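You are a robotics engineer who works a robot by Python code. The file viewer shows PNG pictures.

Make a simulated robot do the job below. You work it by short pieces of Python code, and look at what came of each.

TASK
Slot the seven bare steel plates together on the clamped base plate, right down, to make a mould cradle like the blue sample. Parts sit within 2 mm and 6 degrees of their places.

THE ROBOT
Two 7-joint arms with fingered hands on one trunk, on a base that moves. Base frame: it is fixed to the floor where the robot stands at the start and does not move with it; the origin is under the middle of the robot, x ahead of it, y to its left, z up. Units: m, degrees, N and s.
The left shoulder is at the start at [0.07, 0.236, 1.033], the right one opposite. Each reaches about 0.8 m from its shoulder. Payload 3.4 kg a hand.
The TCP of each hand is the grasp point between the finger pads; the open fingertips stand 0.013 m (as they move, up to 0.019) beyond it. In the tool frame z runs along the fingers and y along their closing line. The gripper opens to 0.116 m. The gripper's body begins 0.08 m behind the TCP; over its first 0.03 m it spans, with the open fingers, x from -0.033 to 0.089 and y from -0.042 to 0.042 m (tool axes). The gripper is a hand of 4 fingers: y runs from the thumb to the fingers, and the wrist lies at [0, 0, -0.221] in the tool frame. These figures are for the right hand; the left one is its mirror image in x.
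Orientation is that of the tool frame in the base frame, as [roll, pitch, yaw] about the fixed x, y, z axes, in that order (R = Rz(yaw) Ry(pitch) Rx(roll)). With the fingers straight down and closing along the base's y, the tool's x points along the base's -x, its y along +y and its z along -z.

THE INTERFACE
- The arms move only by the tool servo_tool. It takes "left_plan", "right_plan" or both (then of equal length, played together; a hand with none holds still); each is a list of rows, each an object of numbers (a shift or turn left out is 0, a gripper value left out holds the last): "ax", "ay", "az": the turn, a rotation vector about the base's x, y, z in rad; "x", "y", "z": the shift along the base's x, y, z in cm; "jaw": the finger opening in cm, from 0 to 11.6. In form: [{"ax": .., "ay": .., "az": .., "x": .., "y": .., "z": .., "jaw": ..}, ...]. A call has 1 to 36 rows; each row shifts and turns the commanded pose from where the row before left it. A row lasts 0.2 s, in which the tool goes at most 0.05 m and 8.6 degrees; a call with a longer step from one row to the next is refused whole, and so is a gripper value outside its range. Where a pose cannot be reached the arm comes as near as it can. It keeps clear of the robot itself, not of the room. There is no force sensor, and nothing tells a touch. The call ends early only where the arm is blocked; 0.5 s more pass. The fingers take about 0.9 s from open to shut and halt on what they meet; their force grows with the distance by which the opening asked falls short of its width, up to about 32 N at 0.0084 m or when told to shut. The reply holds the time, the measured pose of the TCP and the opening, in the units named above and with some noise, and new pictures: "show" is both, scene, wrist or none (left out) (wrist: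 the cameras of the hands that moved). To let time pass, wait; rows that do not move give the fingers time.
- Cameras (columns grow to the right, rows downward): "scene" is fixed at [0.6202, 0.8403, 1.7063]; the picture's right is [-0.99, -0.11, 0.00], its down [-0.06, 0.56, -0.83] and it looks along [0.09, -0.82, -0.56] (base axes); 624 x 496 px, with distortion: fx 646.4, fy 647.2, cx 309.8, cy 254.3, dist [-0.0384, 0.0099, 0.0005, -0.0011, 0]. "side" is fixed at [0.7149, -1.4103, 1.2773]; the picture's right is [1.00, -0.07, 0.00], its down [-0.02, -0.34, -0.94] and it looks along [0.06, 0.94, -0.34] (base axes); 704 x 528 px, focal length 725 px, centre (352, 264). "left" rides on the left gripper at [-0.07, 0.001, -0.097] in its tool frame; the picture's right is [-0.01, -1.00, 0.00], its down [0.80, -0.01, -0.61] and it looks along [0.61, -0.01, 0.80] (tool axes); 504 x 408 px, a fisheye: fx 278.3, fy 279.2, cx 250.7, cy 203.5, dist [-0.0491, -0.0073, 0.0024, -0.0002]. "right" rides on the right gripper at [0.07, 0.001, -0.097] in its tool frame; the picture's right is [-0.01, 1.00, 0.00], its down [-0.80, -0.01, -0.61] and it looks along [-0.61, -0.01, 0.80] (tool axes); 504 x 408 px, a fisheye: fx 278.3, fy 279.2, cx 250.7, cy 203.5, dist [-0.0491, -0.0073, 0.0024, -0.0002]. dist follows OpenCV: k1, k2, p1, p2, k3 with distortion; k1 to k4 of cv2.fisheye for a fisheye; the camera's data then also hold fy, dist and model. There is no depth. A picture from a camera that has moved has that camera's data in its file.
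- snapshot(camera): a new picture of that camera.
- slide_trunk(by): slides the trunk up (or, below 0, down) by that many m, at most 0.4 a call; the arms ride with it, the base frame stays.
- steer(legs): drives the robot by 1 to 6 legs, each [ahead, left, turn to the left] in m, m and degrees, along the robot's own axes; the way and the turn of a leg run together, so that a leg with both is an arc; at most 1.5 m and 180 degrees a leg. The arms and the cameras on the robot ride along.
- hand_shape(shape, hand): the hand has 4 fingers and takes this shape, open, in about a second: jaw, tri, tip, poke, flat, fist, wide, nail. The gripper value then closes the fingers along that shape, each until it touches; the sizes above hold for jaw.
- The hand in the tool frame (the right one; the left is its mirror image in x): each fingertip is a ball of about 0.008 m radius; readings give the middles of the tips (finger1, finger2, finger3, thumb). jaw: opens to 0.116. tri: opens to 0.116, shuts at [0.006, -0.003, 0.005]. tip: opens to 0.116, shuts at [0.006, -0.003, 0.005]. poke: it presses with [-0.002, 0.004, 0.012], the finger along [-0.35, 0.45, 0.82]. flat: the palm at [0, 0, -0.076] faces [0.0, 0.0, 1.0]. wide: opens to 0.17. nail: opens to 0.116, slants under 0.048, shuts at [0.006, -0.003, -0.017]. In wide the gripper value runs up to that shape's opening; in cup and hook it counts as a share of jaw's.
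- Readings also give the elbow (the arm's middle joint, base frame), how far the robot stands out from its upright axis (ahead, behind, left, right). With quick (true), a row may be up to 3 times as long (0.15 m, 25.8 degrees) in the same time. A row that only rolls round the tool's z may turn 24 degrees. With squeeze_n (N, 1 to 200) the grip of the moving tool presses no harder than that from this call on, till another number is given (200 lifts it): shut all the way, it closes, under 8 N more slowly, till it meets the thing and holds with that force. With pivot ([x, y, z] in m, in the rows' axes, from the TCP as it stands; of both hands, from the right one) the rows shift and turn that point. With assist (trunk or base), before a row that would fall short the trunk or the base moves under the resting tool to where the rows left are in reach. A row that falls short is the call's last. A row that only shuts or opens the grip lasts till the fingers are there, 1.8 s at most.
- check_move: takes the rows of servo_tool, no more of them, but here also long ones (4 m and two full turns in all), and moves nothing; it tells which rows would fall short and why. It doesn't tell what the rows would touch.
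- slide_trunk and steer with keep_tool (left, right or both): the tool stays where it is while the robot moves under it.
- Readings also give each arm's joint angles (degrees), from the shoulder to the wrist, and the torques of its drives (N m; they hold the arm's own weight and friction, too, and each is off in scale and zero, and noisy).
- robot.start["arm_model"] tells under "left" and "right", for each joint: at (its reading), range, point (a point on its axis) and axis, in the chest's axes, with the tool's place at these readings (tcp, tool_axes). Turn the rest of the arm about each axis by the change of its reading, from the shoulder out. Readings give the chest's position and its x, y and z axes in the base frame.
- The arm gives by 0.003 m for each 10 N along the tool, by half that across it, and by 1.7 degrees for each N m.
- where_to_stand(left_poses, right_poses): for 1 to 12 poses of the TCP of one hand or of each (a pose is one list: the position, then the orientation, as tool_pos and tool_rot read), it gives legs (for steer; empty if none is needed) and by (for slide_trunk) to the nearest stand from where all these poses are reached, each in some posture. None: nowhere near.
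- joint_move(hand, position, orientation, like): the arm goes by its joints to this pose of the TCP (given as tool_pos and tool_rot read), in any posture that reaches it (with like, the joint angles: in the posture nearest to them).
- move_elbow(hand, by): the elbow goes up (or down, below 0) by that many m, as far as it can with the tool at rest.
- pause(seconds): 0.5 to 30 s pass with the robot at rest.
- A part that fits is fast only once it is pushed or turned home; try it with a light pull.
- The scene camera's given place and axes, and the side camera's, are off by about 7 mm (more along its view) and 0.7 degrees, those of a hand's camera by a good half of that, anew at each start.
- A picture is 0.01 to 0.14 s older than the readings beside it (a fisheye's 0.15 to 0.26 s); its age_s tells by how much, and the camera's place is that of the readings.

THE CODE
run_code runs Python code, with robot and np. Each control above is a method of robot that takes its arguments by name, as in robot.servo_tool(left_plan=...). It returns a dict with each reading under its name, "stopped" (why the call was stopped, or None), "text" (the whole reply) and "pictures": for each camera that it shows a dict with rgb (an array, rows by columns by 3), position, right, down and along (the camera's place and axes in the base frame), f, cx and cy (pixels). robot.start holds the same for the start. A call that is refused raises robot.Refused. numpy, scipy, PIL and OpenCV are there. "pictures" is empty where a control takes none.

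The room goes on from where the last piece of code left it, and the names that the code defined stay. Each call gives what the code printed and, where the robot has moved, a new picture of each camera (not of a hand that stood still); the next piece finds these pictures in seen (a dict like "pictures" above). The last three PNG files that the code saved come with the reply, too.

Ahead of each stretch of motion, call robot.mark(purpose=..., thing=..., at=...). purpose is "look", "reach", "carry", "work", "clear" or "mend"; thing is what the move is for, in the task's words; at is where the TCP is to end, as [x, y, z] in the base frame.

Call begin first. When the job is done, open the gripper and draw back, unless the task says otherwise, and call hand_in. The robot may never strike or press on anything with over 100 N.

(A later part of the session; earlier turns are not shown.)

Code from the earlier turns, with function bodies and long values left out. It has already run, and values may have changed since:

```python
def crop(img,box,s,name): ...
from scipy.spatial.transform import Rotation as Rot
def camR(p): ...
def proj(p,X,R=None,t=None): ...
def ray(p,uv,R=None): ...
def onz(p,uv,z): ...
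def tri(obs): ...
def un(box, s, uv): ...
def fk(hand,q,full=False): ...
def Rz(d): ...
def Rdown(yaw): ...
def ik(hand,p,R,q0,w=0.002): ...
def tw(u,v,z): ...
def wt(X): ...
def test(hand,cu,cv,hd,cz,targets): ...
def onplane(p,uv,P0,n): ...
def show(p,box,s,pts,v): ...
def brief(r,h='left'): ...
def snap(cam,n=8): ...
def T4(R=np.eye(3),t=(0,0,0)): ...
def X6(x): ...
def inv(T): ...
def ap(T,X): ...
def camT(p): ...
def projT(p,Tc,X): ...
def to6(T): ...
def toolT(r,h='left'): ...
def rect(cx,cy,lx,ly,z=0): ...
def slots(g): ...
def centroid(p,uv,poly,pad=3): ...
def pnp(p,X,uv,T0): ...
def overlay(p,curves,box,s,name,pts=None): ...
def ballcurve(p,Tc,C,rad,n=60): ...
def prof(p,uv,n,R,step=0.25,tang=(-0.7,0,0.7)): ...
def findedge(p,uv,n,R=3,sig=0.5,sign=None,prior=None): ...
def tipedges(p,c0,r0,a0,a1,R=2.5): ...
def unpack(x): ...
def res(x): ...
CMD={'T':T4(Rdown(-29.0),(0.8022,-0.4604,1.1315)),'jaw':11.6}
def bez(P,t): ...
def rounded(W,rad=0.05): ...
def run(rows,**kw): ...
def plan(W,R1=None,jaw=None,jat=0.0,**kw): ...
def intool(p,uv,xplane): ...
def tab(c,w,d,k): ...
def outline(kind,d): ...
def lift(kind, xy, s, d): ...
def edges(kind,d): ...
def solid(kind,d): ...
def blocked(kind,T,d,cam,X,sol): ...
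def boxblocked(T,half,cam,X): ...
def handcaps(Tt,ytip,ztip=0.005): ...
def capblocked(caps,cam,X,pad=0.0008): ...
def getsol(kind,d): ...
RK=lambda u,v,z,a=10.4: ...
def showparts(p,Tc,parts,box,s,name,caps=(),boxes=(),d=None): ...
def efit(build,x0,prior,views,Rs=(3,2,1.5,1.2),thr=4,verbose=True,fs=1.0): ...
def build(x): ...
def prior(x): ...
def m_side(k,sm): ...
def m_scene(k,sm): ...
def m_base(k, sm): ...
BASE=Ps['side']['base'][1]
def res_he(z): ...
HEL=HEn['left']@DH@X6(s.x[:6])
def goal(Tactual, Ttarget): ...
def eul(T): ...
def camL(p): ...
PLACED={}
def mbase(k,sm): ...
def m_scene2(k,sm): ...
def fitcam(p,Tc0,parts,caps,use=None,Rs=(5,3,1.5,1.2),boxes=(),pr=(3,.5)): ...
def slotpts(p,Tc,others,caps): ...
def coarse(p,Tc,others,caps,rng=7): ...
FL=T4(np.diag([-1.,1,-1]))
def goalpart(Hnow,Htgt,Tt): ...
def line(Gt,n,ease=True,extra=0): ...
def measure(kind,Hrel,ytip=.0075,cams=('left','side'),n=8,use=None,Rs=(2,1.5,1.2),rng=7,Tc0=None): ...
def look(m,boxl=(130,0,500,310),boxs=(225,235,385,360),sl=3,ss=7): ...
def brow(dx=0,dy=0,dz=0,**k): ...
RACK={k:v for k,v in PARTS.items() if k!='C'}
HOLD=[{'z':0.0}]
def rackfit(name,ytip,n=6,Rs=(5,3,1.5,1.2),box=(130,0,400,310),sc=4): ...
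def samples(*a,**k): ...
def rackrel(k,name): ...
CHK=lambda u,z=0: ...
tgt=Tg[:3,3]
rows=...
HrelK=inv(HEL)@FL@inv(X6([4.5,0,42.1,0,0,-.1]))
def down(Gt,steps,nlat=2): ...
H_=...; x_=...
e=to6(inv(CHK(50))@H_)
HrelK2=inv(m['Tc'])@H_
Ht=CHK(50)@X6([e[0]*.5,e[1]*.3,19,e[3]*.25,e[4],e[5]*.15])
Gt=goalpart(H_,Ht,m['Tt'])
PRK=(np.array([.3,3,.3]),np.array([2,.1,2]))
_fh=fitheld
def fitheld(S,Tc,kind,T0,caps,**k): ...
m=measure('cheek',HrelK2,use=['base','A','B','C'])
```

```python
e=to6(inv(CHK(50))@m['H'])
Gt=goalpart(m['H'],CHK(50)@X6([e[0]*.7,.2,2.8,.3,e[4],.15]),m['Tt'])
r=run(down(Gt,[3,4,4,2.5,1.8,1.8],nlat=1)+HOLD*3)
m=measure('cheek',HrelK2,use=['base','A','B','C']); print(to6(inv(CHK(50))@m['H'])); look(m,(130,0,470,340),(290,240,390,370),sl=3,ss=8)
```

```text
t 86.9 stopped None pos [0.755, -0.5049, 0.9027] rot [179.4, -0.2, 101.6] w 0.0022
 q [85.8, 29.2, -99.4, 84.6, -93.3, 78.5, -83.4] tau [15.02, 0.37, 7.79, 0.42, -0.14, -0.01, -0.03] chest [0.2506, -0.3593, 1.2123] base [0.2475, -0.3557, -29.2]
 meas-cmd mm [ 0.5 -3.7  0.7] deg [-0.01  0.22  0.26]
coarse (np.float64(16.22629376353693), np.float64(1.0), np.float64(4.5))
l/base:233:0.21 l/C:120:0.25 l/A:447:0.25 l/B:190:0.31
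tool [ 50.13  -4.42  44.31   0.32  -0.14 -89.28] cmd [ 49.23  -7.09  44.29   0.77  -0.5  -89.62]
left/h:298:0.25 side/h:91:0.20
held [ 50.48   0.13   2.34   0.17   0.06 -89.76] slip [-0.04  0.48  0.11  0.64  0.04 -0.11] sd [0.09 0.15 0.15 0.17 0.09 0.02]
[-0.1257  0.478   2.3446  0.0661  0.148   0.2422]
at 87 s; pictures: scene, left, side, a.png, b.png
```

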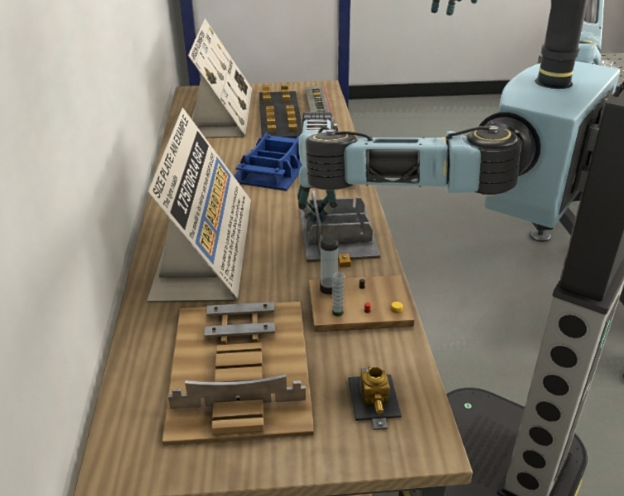

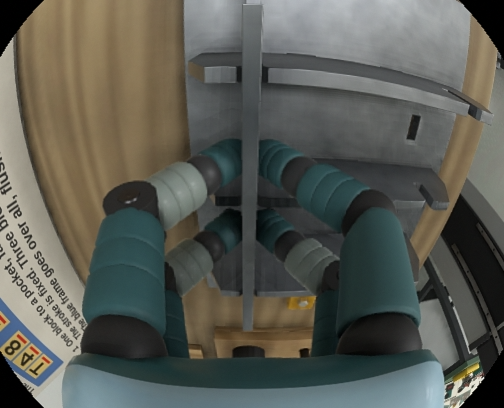

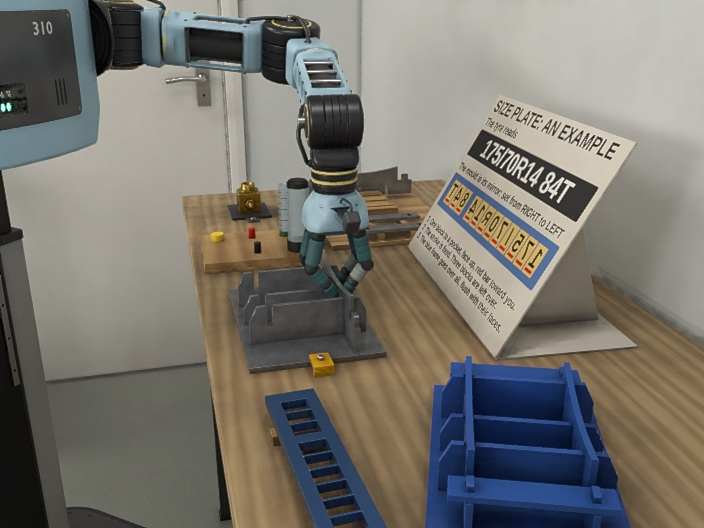

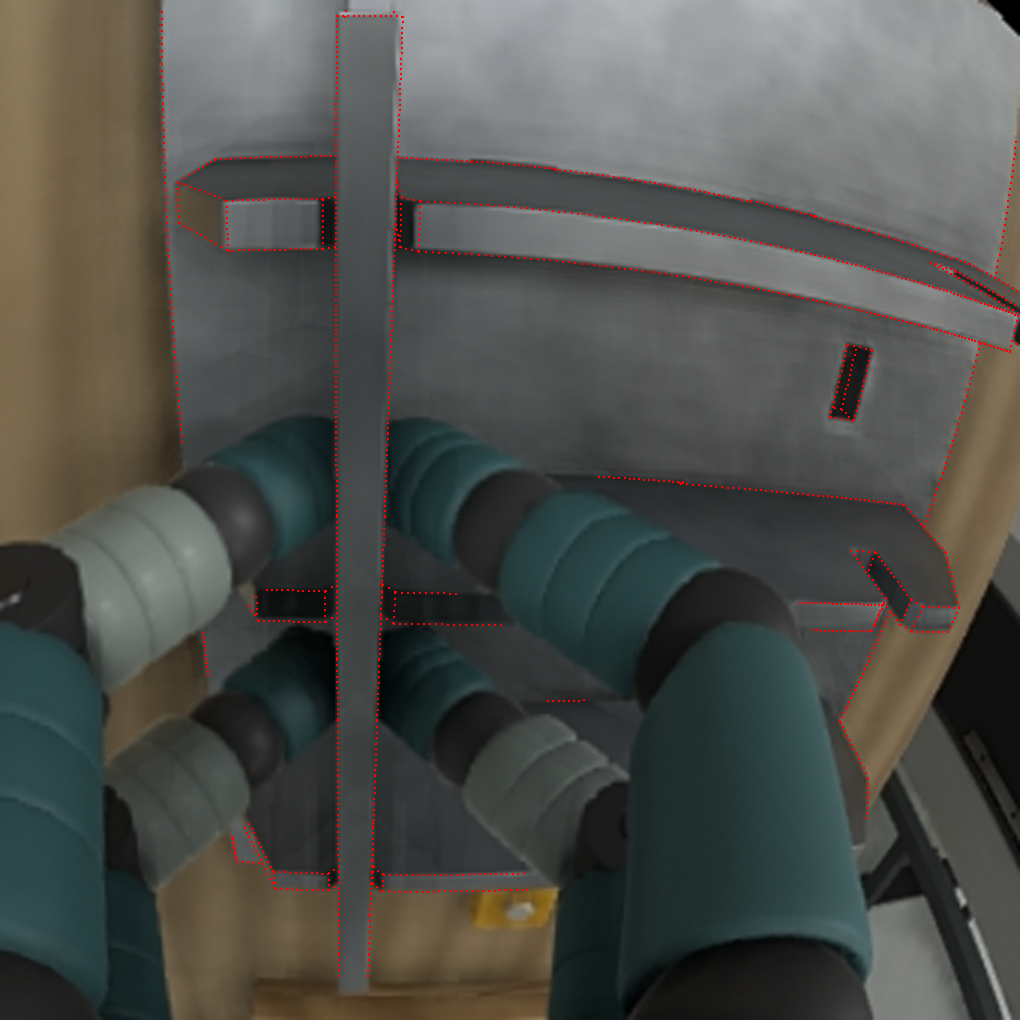

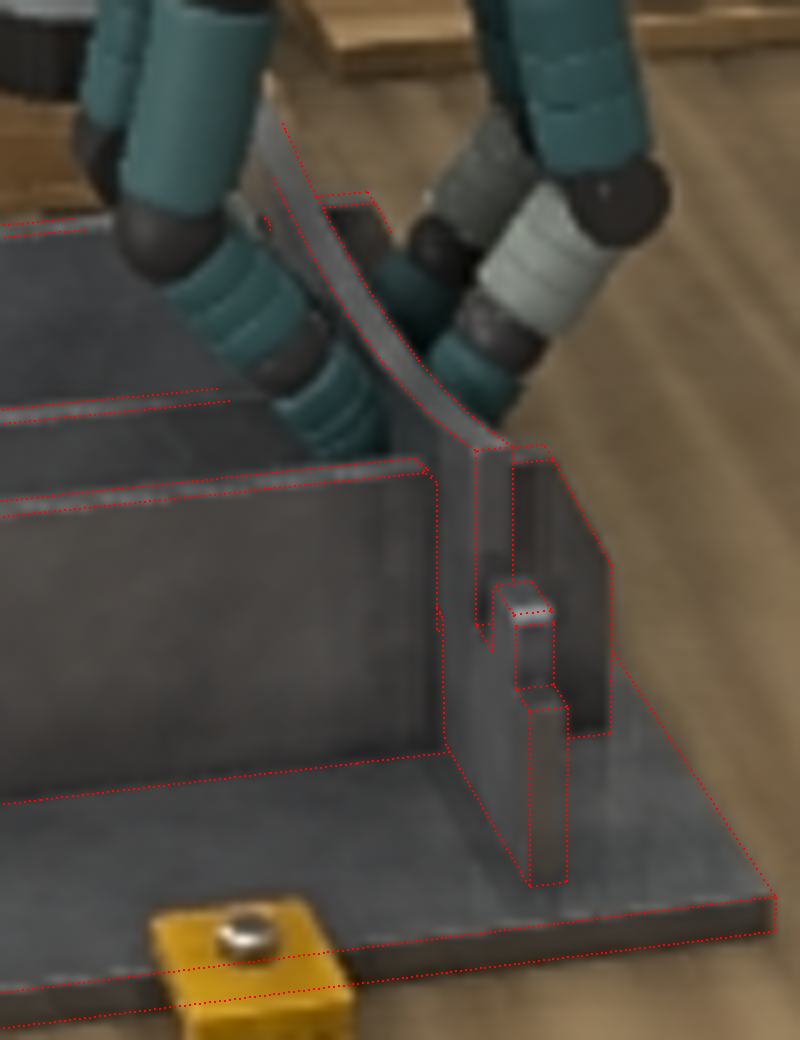

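```python
r=run([brow(dx=-.25,dz=-1.8,az=np.radians(-.15)),brow(dz=-2.),brow(dz=-2.)]+HOLD*3)
m=measure('cheek',HrelK2@X6([0,.3,.3,.4,0,0]),use=['base','A','B','C']); print(to6(inv(CHK(50))@m['H'])); look(m,(130,0,470,340),(290,240,390,370),sl=3,ss=8)
```

```text
t 88.2 stopped None pos [0.7549, -0.5053, 0.9005] rot [179.3, -0.1, 101.6] w 0.0024
 q [85.5, 29.0, -99.5, 84.3, -93.7, 78.1, -83.3] tau [10.81, -2.03, 5.19, 1.16, 0.32, -0.5, 0.03] chest [0.2495, -0.3581, 1.2127] base [0.2475, -0.3557, -29.2]
 meas-cmd mm [ 0.7 -4.1  4.3] deg [-0.09  0.1   0.41]
coarse (np.float64(17.23753170235114), np.float64(0.5), np.float64(5.5))
l/base:223:0.21 l/C:114:0.20 l/A:470:0.22 l/B:211:0.30
tool [ 49.56  -4.34  41.93   0.42  -0.45 -89.24] cmd [ 48.98  -7.09  38.49   0.77  -0.51 -89.77]
left/h:298:0.27 side/h:87:0.20
held [ 50.07  -0.27   0.56   0.21  -0.26 -89.75] slip [ 0.33  0.15  0.42  0.22 -0.   -0.14] sd [0.09 0.17 0.15 0.18 0.09 0.02]
[ 0.2662  0.0733  0.5639  0.304  -0.0308  0.2543]
at 88 s; pictures: scene, side, a.png, b.png
```

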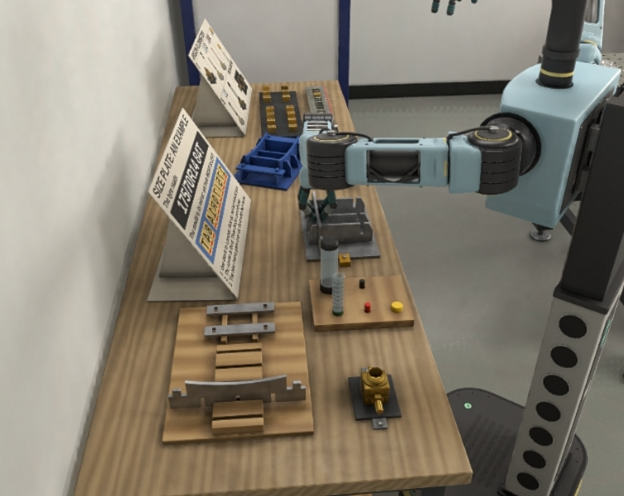

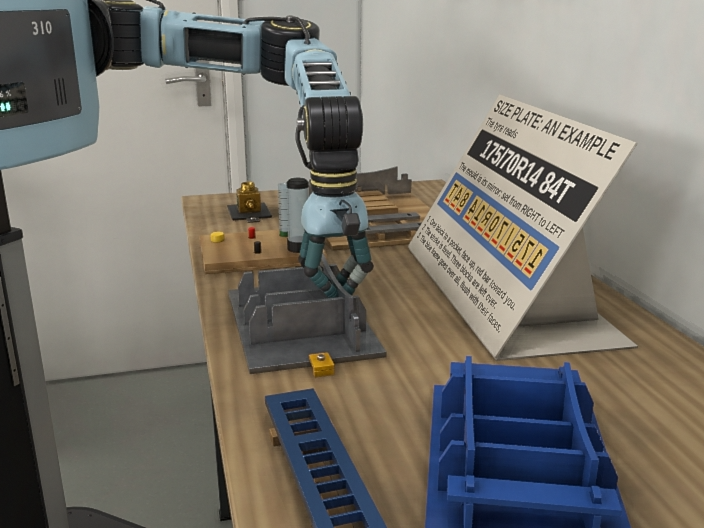

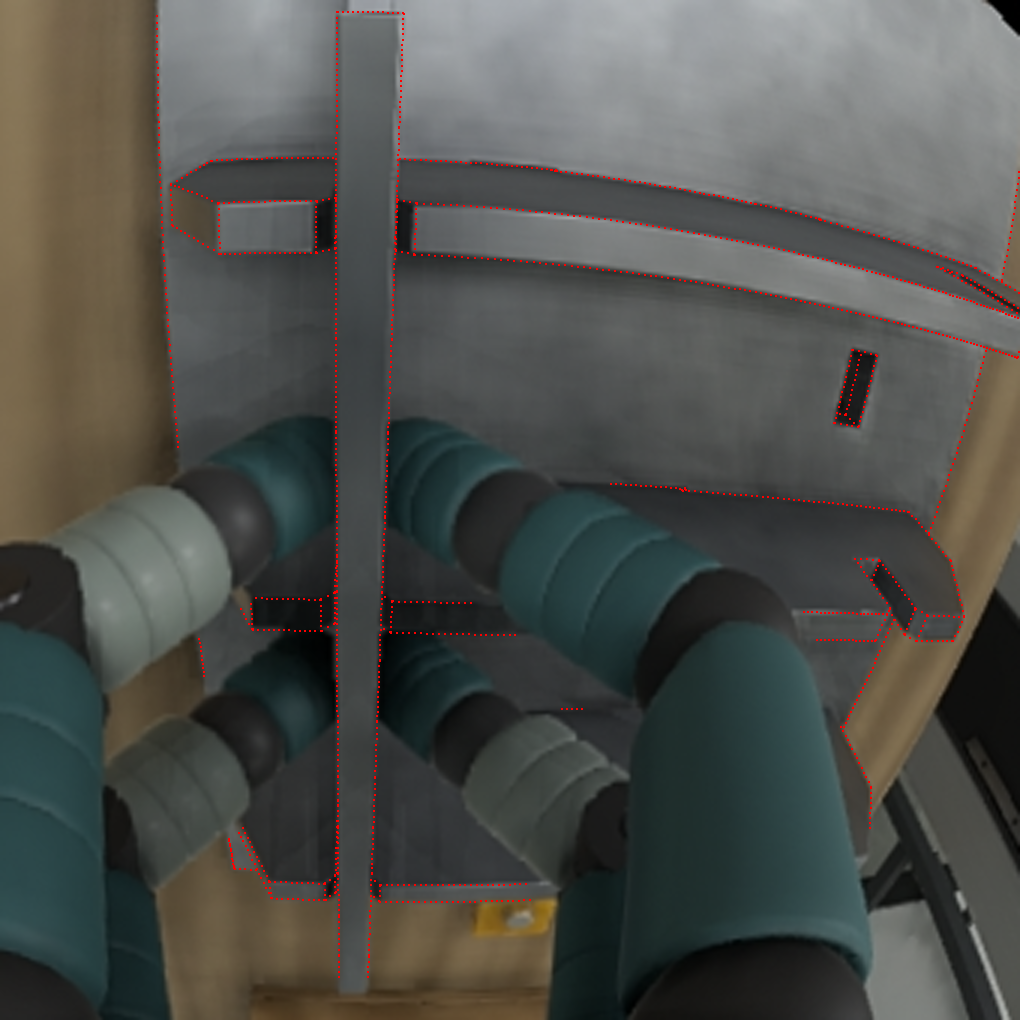

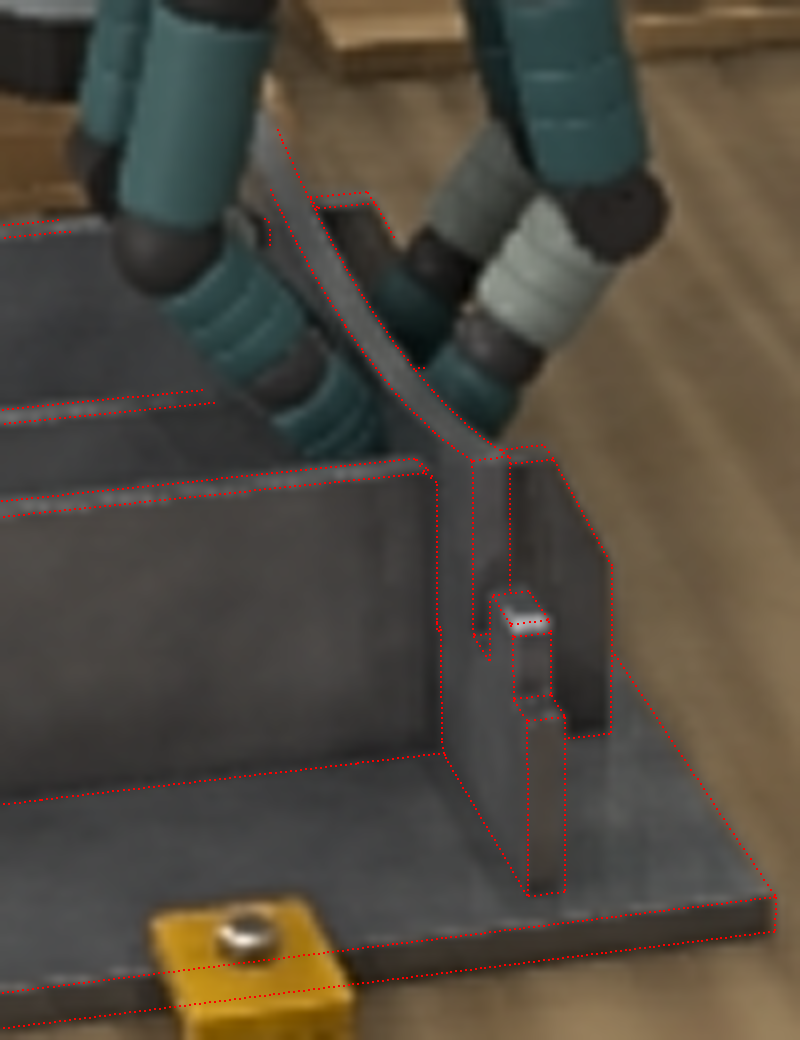

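```python
PLACED['K1']=('cheek',CHK(50)@X6([0,0.1,0,0,0,.22]))
robot.mark(purpose='clear',thing='first long curved steel plate',at=[float(a) for a in tgt+[0,0,.05]])
r=run([brow(dz=2.5),{'jaw':1.8}])
pK=ap(RACK['K2'][1],[0.003,0,.0415]); off=np.array([.0015,.001,0]); p0=CMD['T'][:3,3].copy()
robot.mark(purpose='reach',thing='second long curved steel plate',at=[float(a) for a in pK])
rows=plan([p0+[0,0,.11],(0.795,-0.24,1.045),pK+off+[0,0,.13],pK+off+[0,0,.03]],Rdown(10.45),v0=.007,v1=.004,acc=.011,rad=[.06,.1,.06],rot=(.13,.85))
print(len(rows),robot.check_move(left_plan=rows)['text'])
r=run(rows+HOLD*3)
k1=rackfit('K2',.017); print(rackrel(k1,'K2'))
```

```text
t 89.5 stopped None pos [0.7546, -0.5046, 0.8994] rot [179.4, -0.3, 101.6] w 0.0181
 q [85.4, 29.0, -99.6, 84.3, -93.6, 78.1, -83.4] tau [13.36, -0.03, 6.47, 0.52, -0.07, 0.1, -0.02] chest [0.2494, -0.3586, 1.2119] base [0.2475, -0.3557, -29.2]
 meas-cmd mm [ 0.4 -3.4  0.7] deg [0.09 0.24 0.41]
23 every row is in reach
left fingertips at the last pose, as now bent (base frame): [[0.851, 0.102, 0.935], [0.814, 0.095, 0.936], [0.82, 0.062, 0.935], [0.858, 0.069, 0.935]]
t 95.6 stopped None pos [0.8362, 0.0822, 0.9399] rot [-180.0, 0.1, -169.5] w 0.0176
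 q [98.6, 101.8, -104.4, 75.5, -90.3, 83.7, -76.6] tau [2.78, -2.67, 6.37, 0.14, 0.01, -0.08, -0.03] chest [0.2493, -0.3571, 1.2066] base [0.2475, -0.3557, -29.2]
 meas-cmd mm [ 0.5 -3.5  0.6] deg [ 0.02 -0.1   0.05]
coarse (np.float64(4.9901579578377895), np.float64(-0.5), np.float64(1.0))
l/K2:275:0.44 l/T2:254:0.12 l/T1:122:0.11
cam [-0.05  0.14 -0.18  0.03 -0.07  0.07]
l/K2:295:0.36
part [-0.03 -1.63  0.03 -1.68  0.03 -0.01] tool in part frame [ 2.81 -1.14 71.72  1.1  -0.06 -0.14] cmd-actual [ 1.5  1.9 -0.2]
[ 2.8176 -0.5066 71.7556 -0.5799 -0.0301 -0.1472]
at 96 s; pictures: scene, left, side, a.png
```

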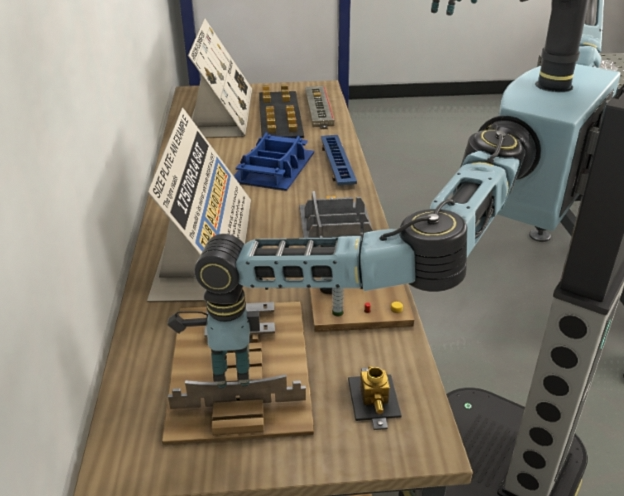

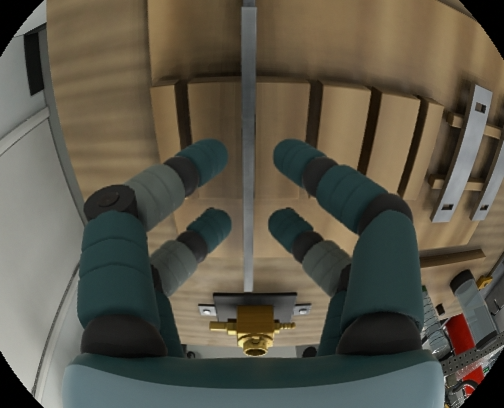

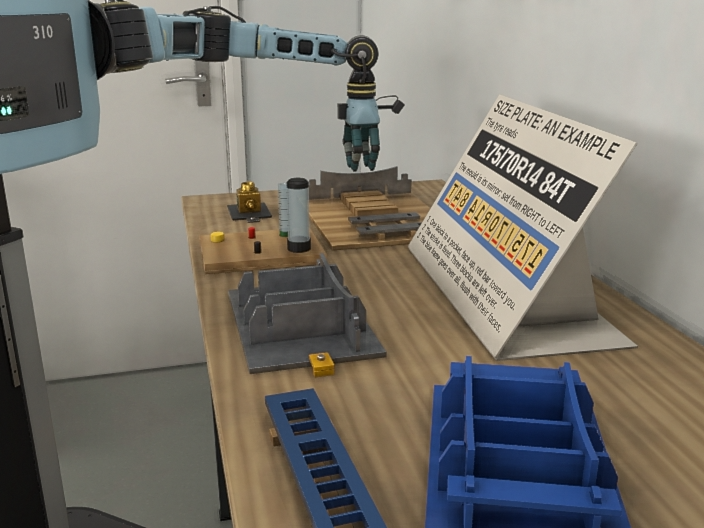

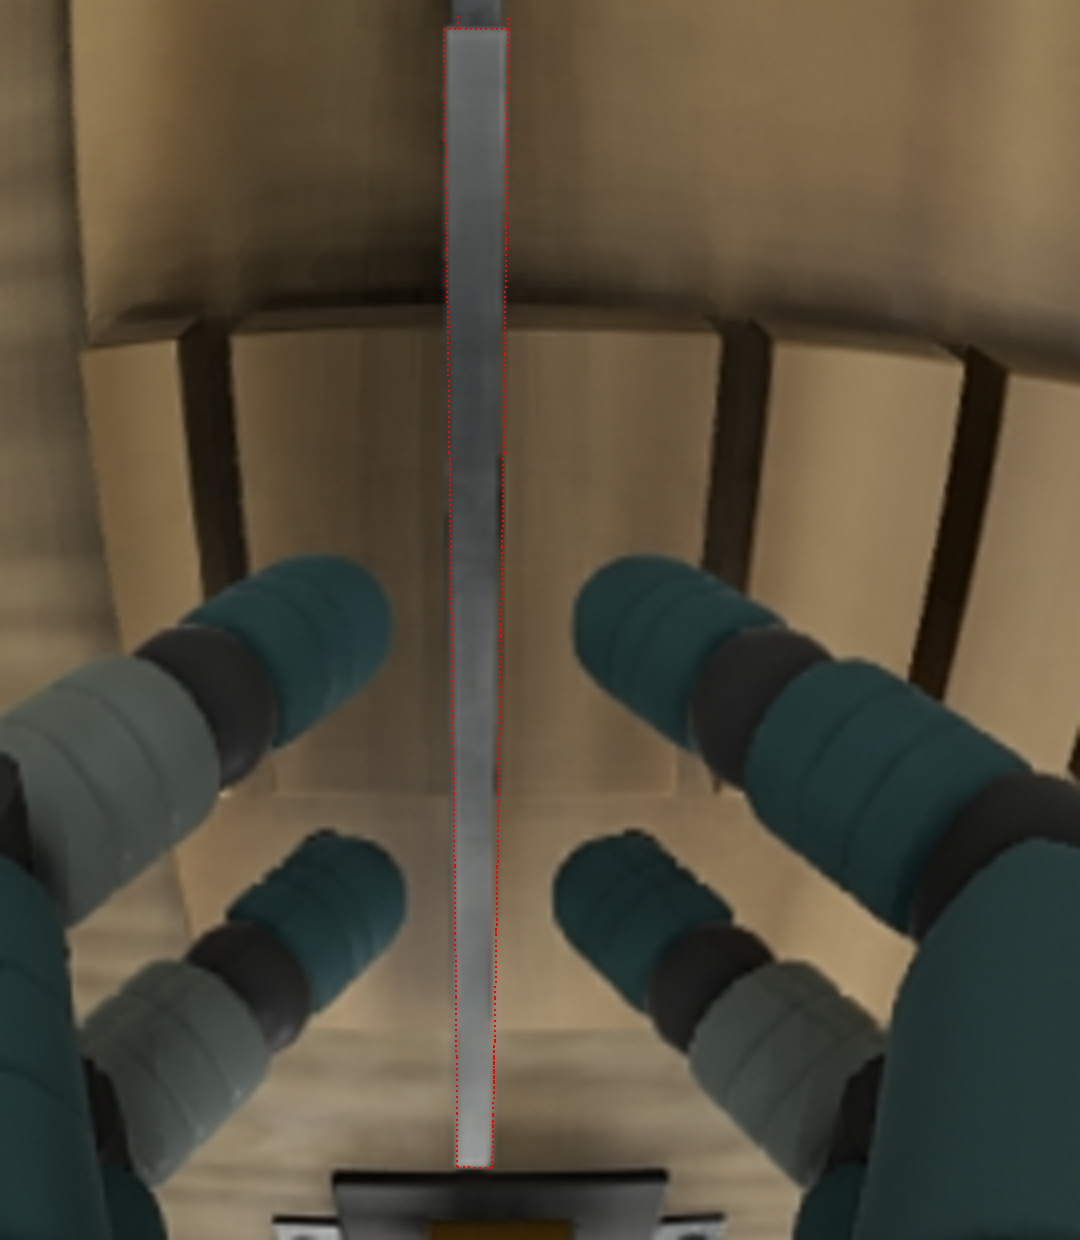

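```python
Gt=CMD['T'].copy(); Gt[:3,3]+=RACK['K2'][1][:3,:3]@np.array([0.9,0.1,-30.0])/1000
r=run(line(Gt,5,extra=3))
k2=rackfit('K2',.017); e=rackrel(k2,'K2'); print(e)
```

```text
t 97.3 stopped None pos [0.8377, 0.0817, 0.9111] rot [-180.0, 0.1, -169.5] w 0.0176
 q [96.0, 100.4, -108.2, 73.8, -87.6, 77.8, -77.2] tau [3.29, -0.99, 6.17, 0.4, -0.08, -0.05, -0.04] chest [0.2493, -0.3571, 1.2066] base [0.2475, -0.3557, -29.2]
 meas-cmd mm [ 1.2 -4.5  1.7] deg [ 0.02 -0.1   0.05]
coarse (np.float64(4.13052932208573), np.float64(-0.5), np.float64(0.5))
l/K2:305:0.36 l/T2:224:0.13 l/T1:60:0.19
cam [ 0.53  0.39 -0.34 -0.03 -0.36 -0.21]
l/K2:305:0.33
part [ 0.24  0.39 -0.21  0.37  0.02 -0.01] tool in part frame [ 3.12 -0.62 44.04 -0.6   0.02 -0.14] cmd-actual [ 1.8  2.  -2.3]
[ 3.1188 -0.5843 43.8247 -0.2316  0.0446 -0.1478]
at 97 s; pictures: scene, left, side, a.png
```

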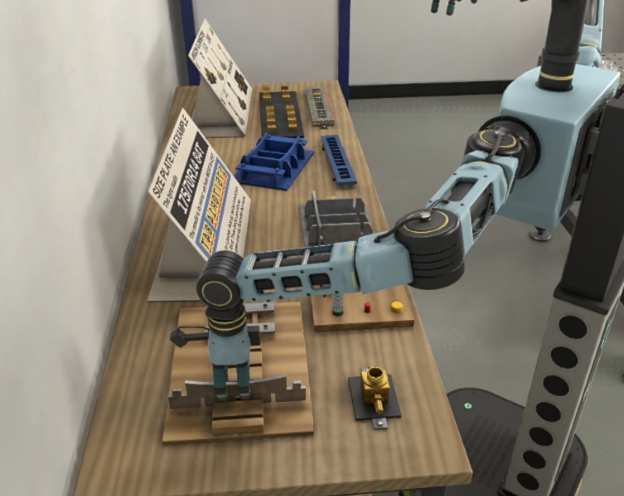

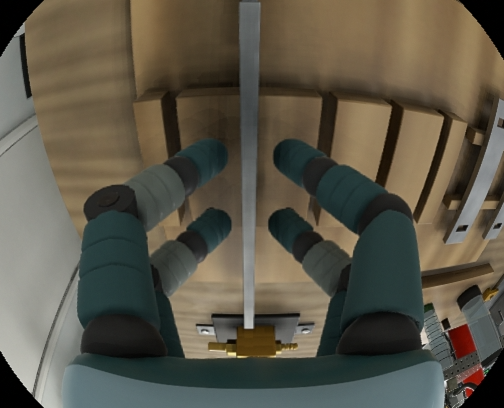

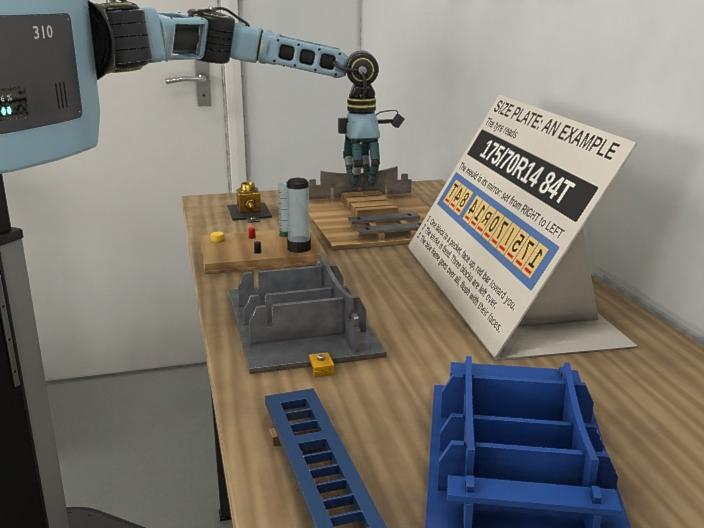

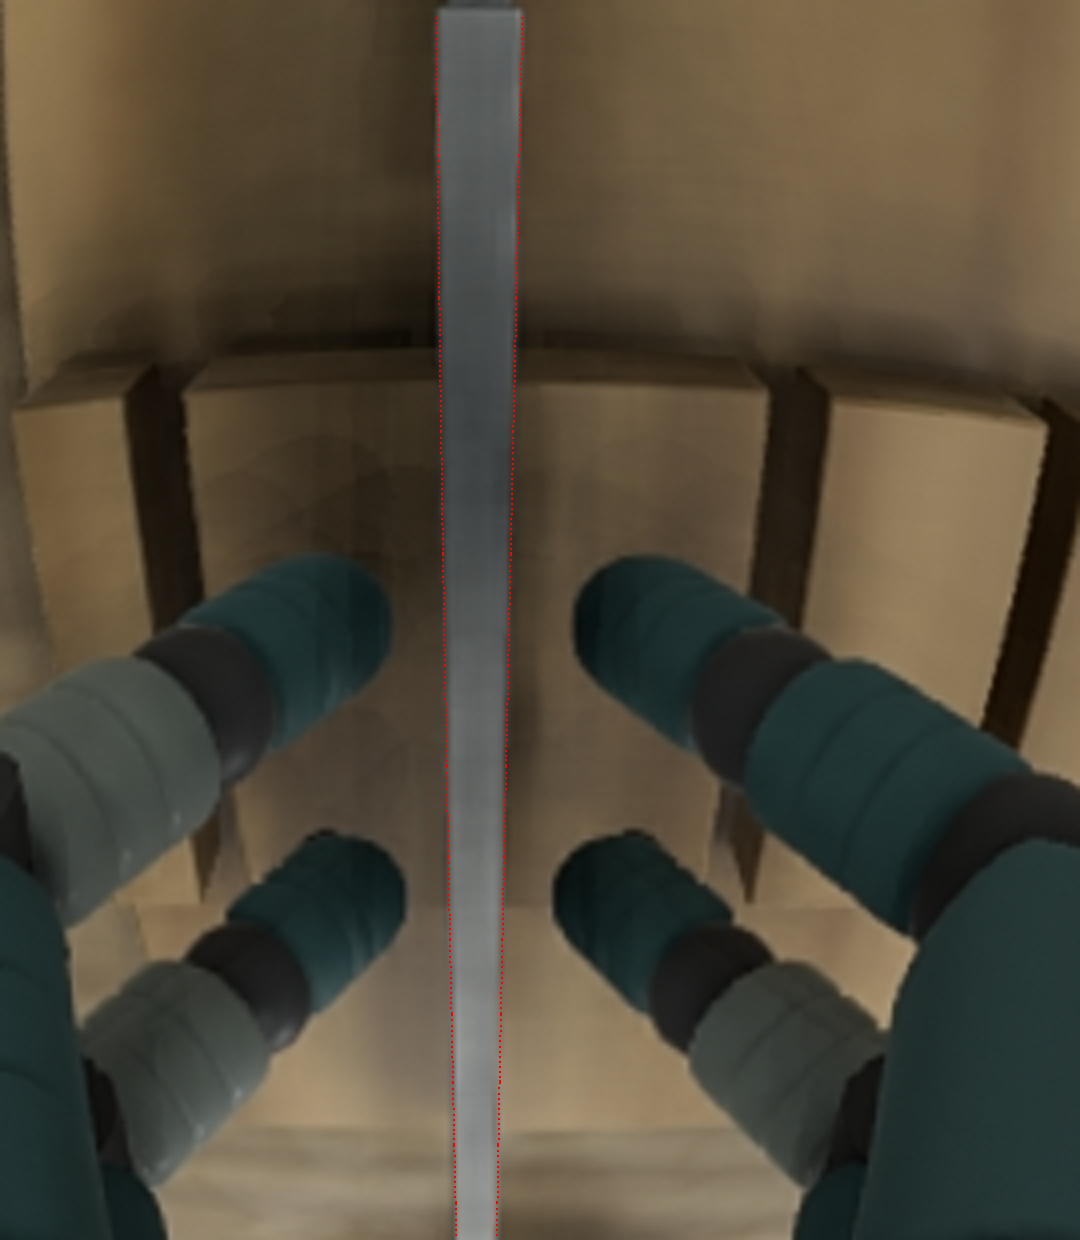

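```python
r=run([{'x':0.06,'z':-0.15},{'jaw':0.0}]); print(r['left_fingertips'])
pK2=snap('left',6); crop(pK2['rgb'],(170,0,340,340),3,'a.png')
p0=CMD['T'][:3,3].copy(); Tg=BASE@X6([0,-2.6,0,0,0,0])@inv(BASE)@CHK(-50)@X6([3.8,-.6,42.4,.5,0,0])@FL; tgt=Tg[:3,3]
rows=plan([p0+[0,0,.14],(0.775,-0.13,1.075),(0.685,-0.42,1.075),tgt+[0,0,.155],tgt+[0,0,.058]],Tg[:3,:3],v0=.005,v1=.005,acc=.008,rad=[.06,.08,.07,.05],rot=(.15,.86))
print(len(rows),robot.check_move(left_plan=rows)['text'])
def clearance(rows,half=.12,low=.048):
    T=CMD['T'].copy(); out=[]
    for w in rows:
        T[:3,3]+=np.array([w.get(k,0) for k in 'xyz'])/100; T[:3,:3]=Rot.from_rotvec([w.get(k,0) for k in('ax','ay','az')]).as_matrix()@T[:3,:3]
        Q=ap(T,np.c_[np.linspace(-half,half,25),np.zeros(25),np.full(25,low)])
        d=[np.hypot(np.maximum(np.hypot(Q[:,0]-a,Q[:,1]-b)-.02,0),np.maximum(Q[:,2]-h,0)).min() for a,b,h in[(.703,-.243,.986),(.679,-.172,.962)]]
        out.append(min(d))
    print((np.array(out)*1000).round())
clearance(rows)
```

```text
t 98.8 stopped None pos [0.8361, 0.0834, 0.9062] rot [-180.0, 0.1, -169.5] w 0.0001
 q [95.8, 100.1, -108.5, 73.6, -87.4, 77.3, -77.2] tau [4.24, -1.32, 6.9, 0.44, -0.15, -0.21, 0.05] chest [0.2495, -0.3569, 1.2066] base [0.2475, -0.3557, -29.2]
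 meas-cmd mm [-1.  -2.8 -1.7] deg [ 0.02 -0.1   0.05]
[[-0.0186, 0.0095, 0.0051], [0.0195, 0.0088, 0.0034], [0.0195, -0.0055, 0.0035], [-0.0195, -0.0055, 0.0048]]
24 every row is in reach
left fingertips at the last pose, as now bent (base frame): [[0.669, -0.54, 0.954], [0.662, -0.503, 0.955], [0.647, -0.506, 0.954], [0.654, -0.543, 0.954]]
[220. 220. 220. 220. 214. 193. 164. 137. 112.  89.  71.  61.  42.  41.  43.  53.  67.  92. 124. 148. 153. 153. 153. 153.]
at 99 s; pictures: scene, left, side, a.png
```

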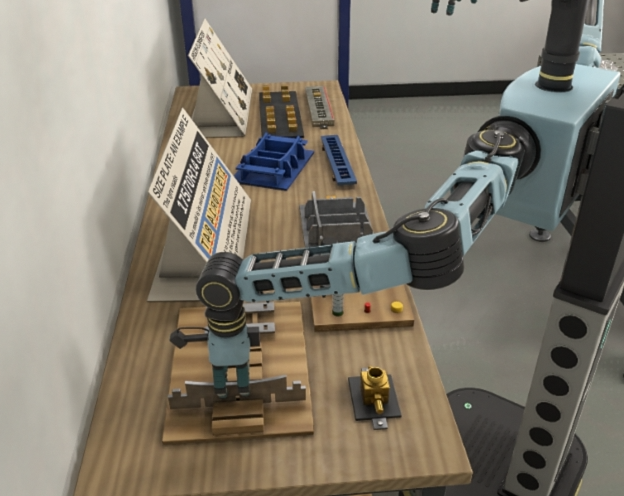

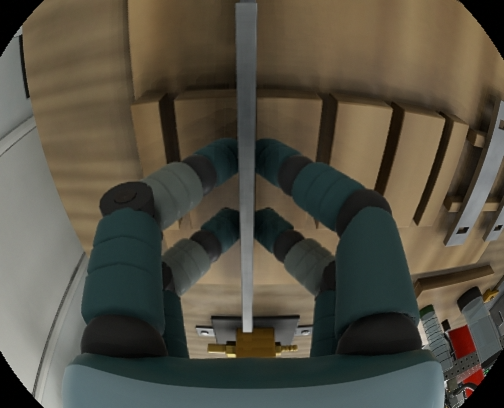

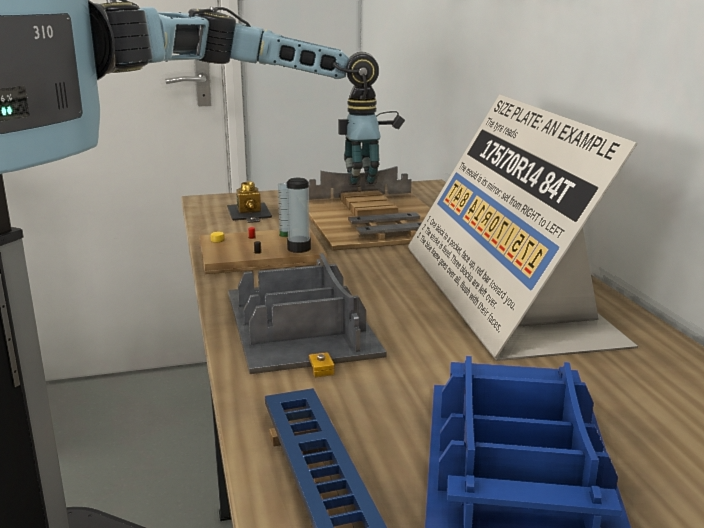

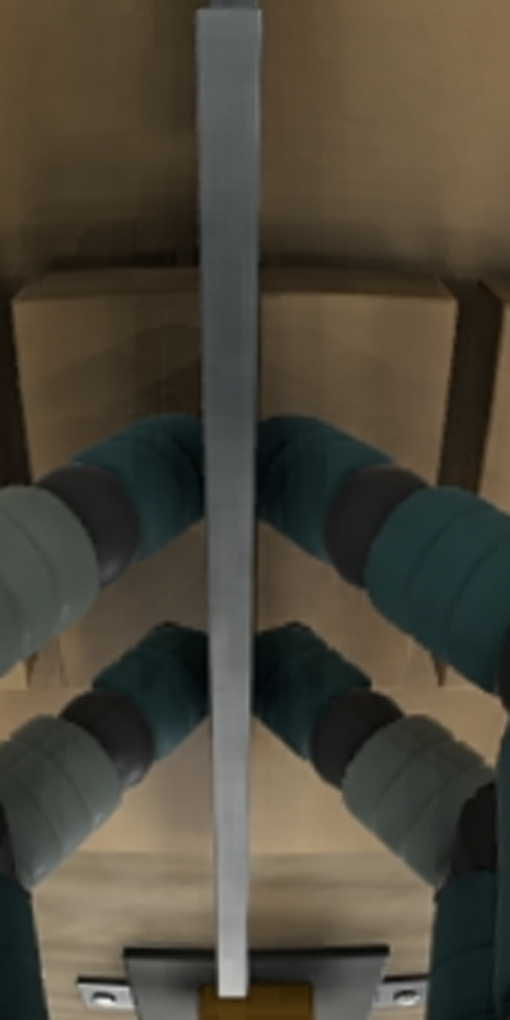

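```python
del RACK['K2']
Tg=BASE@X6([0,-2.6,0,0,0,0])@inv(BASE)@CHK(-50)@X6([3.7,-1.0,42.0,.6,0,-.2])@FL; tgt=Tg[:3,3]
rows=plan([p0+[0,0,.14],(0.775,-0.13,1.075),(0.685,-0.42,1.075),tgt+[0,0,.155],tgt+[0,0,.058]],Tg[:3,:3],v0=.005,v1=.005,acc=.008,rad=[.06,.08,.07,.05],rot=(.15,.86))
robot.mark(purpose='carry',thing='second long curved steel plate',at=[float(a) for a in tgt])
r=run(rows+HOLD*3)
HrelK=inv(HEL)@FL@inv(X6([3.6,-1.0,41.9,0.6,0,-.3]))
PRK=(np.array([.6,3,.6]),np.array([2,.15,2]))
m=measure('cheek',HrelK,Rs=(3,2,1.5,1.2),use=['base','A','B','C','K1']); print(to6(inv(CHK(-50))@m['H'])); look(m,(30,0,470,340),(225,200,405,380),sl=3,ss=6)
```

```text
t 105.1 stopped None pos [0.6566, -0.5248, 0.9568] rot [179.4, 0.0, 101.1] w 0.0002
 q [90.8, 27.0, -96.7, 101.7, -91.2, 83.8, -65.2] tau [13.26, 0.13, 8.15, 0.84, -0.14, 0.02, 0.02] chest [0.2504, -0.359, 1.2128] base [0.2475, -0.3557, -29.2]
 meas-cmd mm [ 0.7 -5.3 -0.9] deg [-0.   -0.    0.33]
coarse (np.float64(4.698493012624094), np.float64(-4.0), np.float64(5.5))
l/base:135:0.19 l/C:20:0.28 l/A:241:0.19 l/B:154:0.21 l/K1:242:0.21
tool [-51.71  -5.47  98.73   0.29  -0.41 -89.85] cmd [-51.    -6.3  100.     0.47  -0.47 -90.2 ]
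left/h:266:0.16 side/h:55:0.39
held [-50.82  -2.41  58.31  -0.77   0.67 -89.3 ] slip [ 0.5   0.02  1.48 -0.77  0.02  0.25] sd [0.5  0.12 0.22 0.14 0.12 0.02]
[ 2.4146 -0.8201 58.3107 -0.9187 -0.0619  0.6947]
at 105 s; pictures: scene, left, side, a.png, b.png
```

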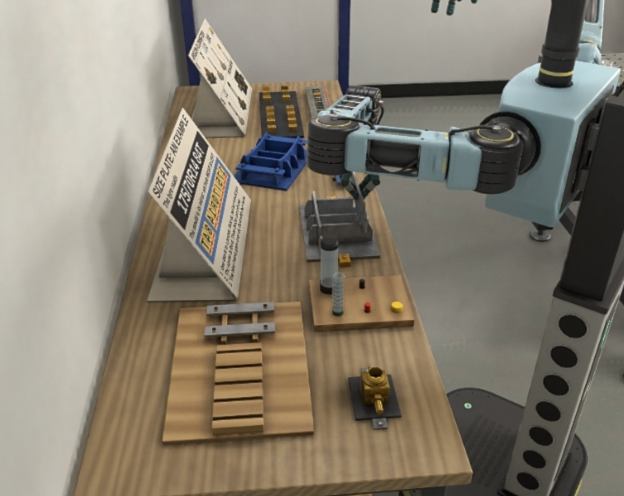

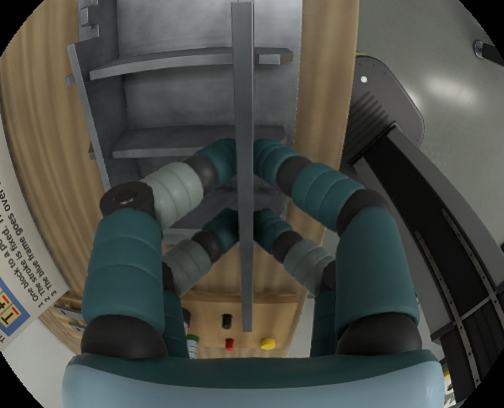

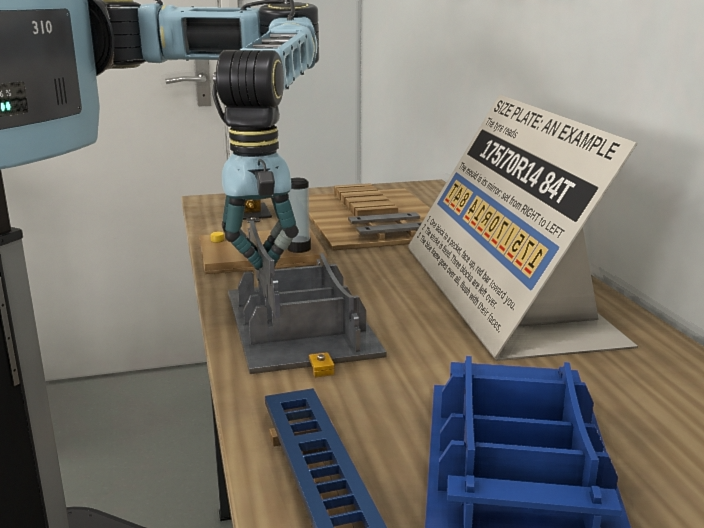

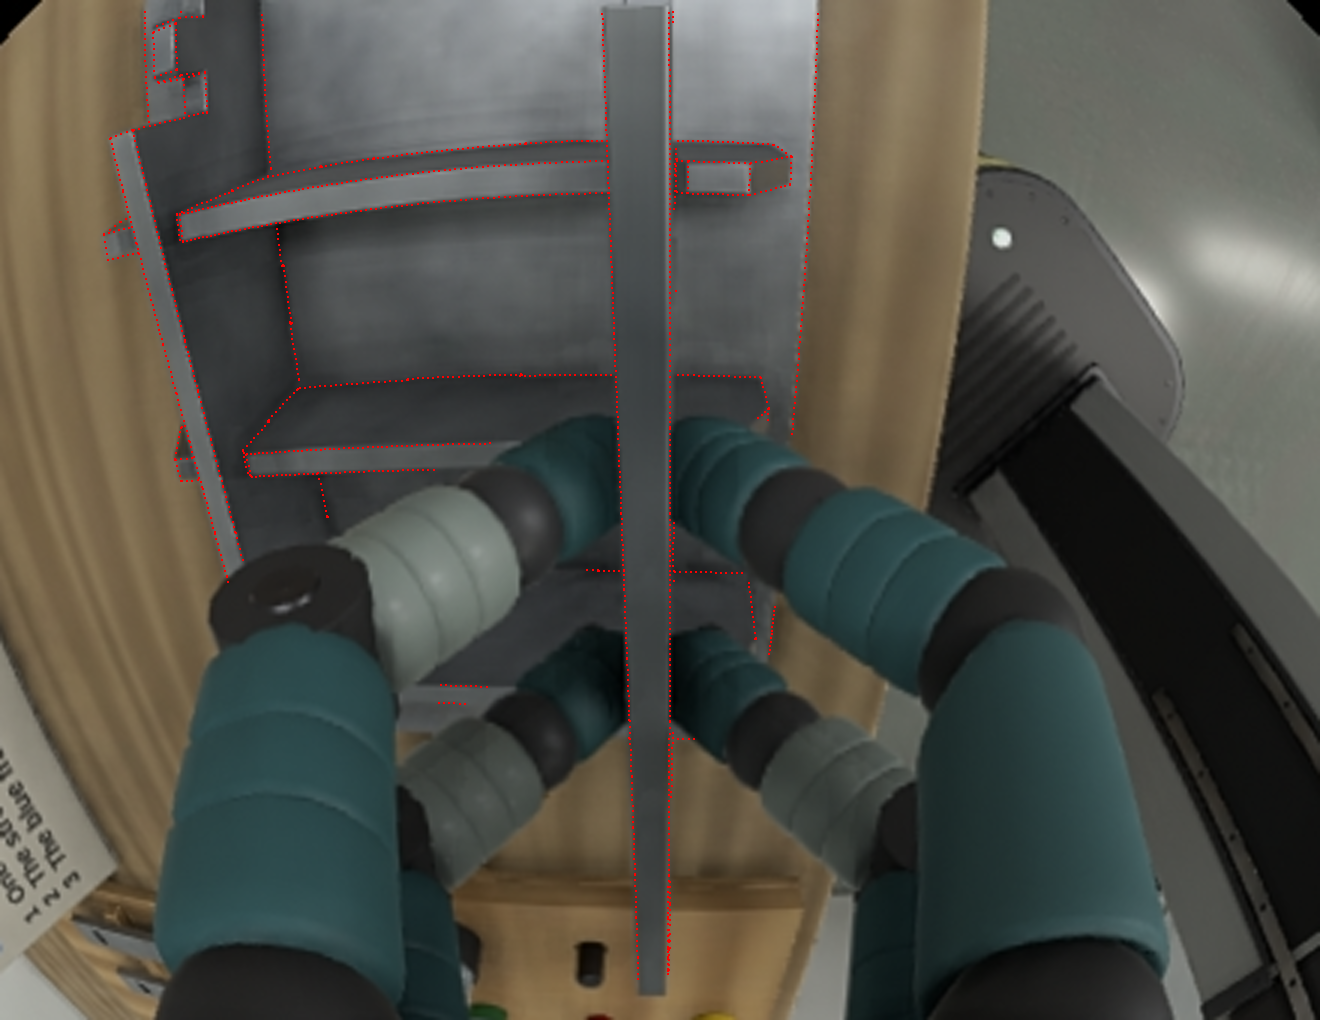

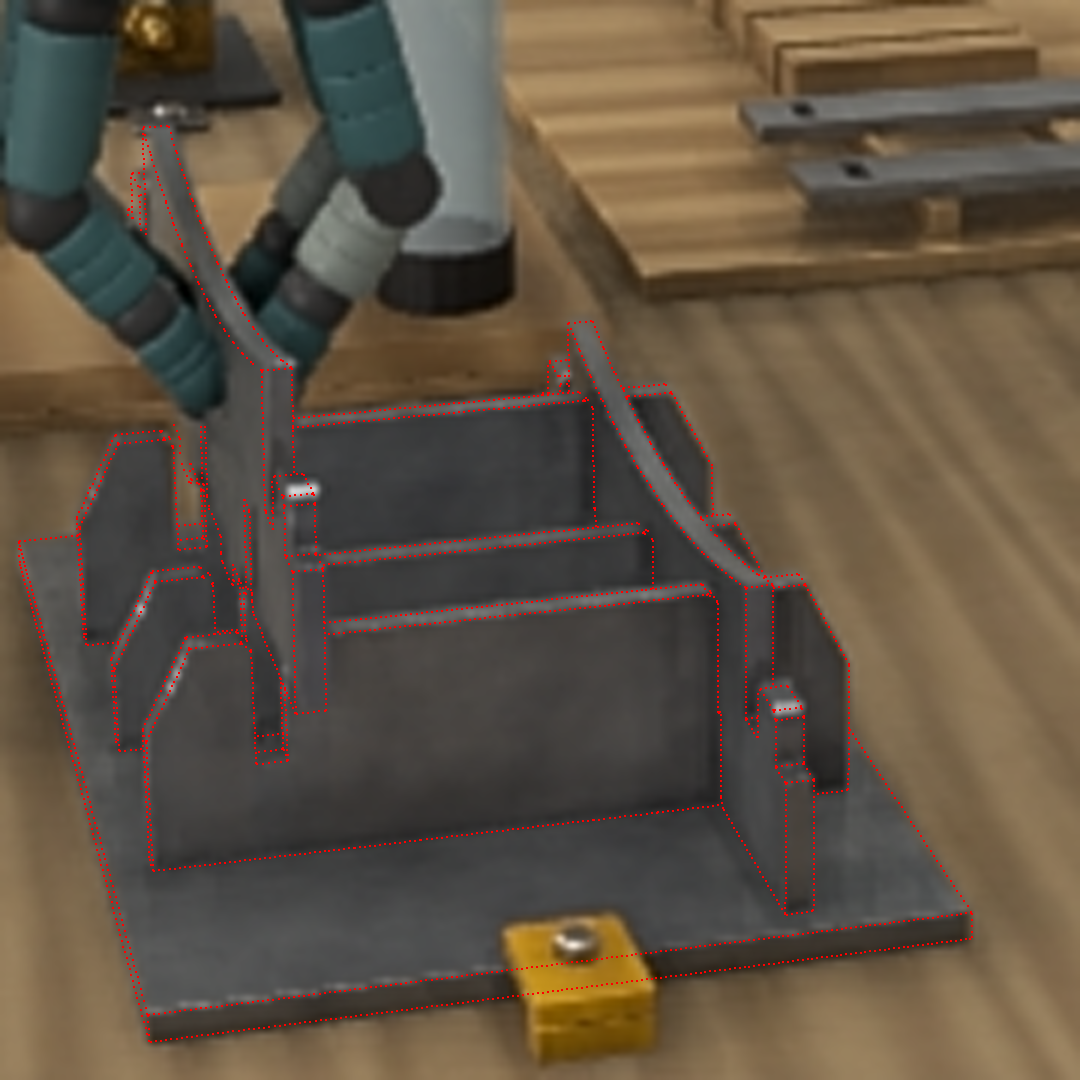

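```python
_hc=handcaps
def handcaps(Tt,ytip,ztip=0.005):
    c=_hc(Tt,ytip,ztip)[:12]
    return c+[(ap(Tt,[sx*.018,-.026,z]),ap(Tt,[sx*.018,.026,z]),.011) for sx in(-1,0,1) for z in(-.092,-.11)]
def ends(p):
    g=p['f32'].mean(2); out=[]
    for rows_,cols in [((0,10),(238,250)),((324,338),(243,250))]:
        print(g[rows_[0]:rows_[1],cols[0]:cols[1]].mean(1).round(0))
ends(m['S']['left']); ends(pK2)
for xo,zo in [(3.6,41.9),(3.6,41.4),(3.1,40.4)]:
    Hh=m['Tc']@inv(HEL)@FL@inv(X6([xo,-1.0,zo,0.6,0,-.3])); print(xo,zo,projT(m['S']['left'],m['Tc'],ap(Hh,[[.084,0,.06],[-.084,0,.06]]))[:,1])
print('fit',projT(m['S']['left'],m['Tc'],ap(m['H'],[[.084,0,.06],[-.084,0,.06]]))[:,1], to6(inv(CHK(-50))@m['Tt']@FL))
```

```text
[154. 147. 125. 116. 115. 114. 113. 112. 111. 110.]
[ 74.  74.  75.  75.  75.  74.  72.  76. 103. 105. 104. 103. 104. 105.]
[ 62.  63.  75.  96. 101. 100.  97.  97.  96.  96.]
[179. 180. 181. 181. 182. 184. 187. 179.  94.  42.  44.  49.  51.  52.]
3.6 41.9 [  1.9704 329.2249]
3.6 41.4 [  1.824  329.8981]
3.1 40.4 [ -0.0629 330.9142]
fit [ -0.0441 330.9074] [ 5.4684 -1.7057 98.7338  0.4495 -0.0783  0.1507]
at 105 s; pictures: none, as the robot has not moved
```

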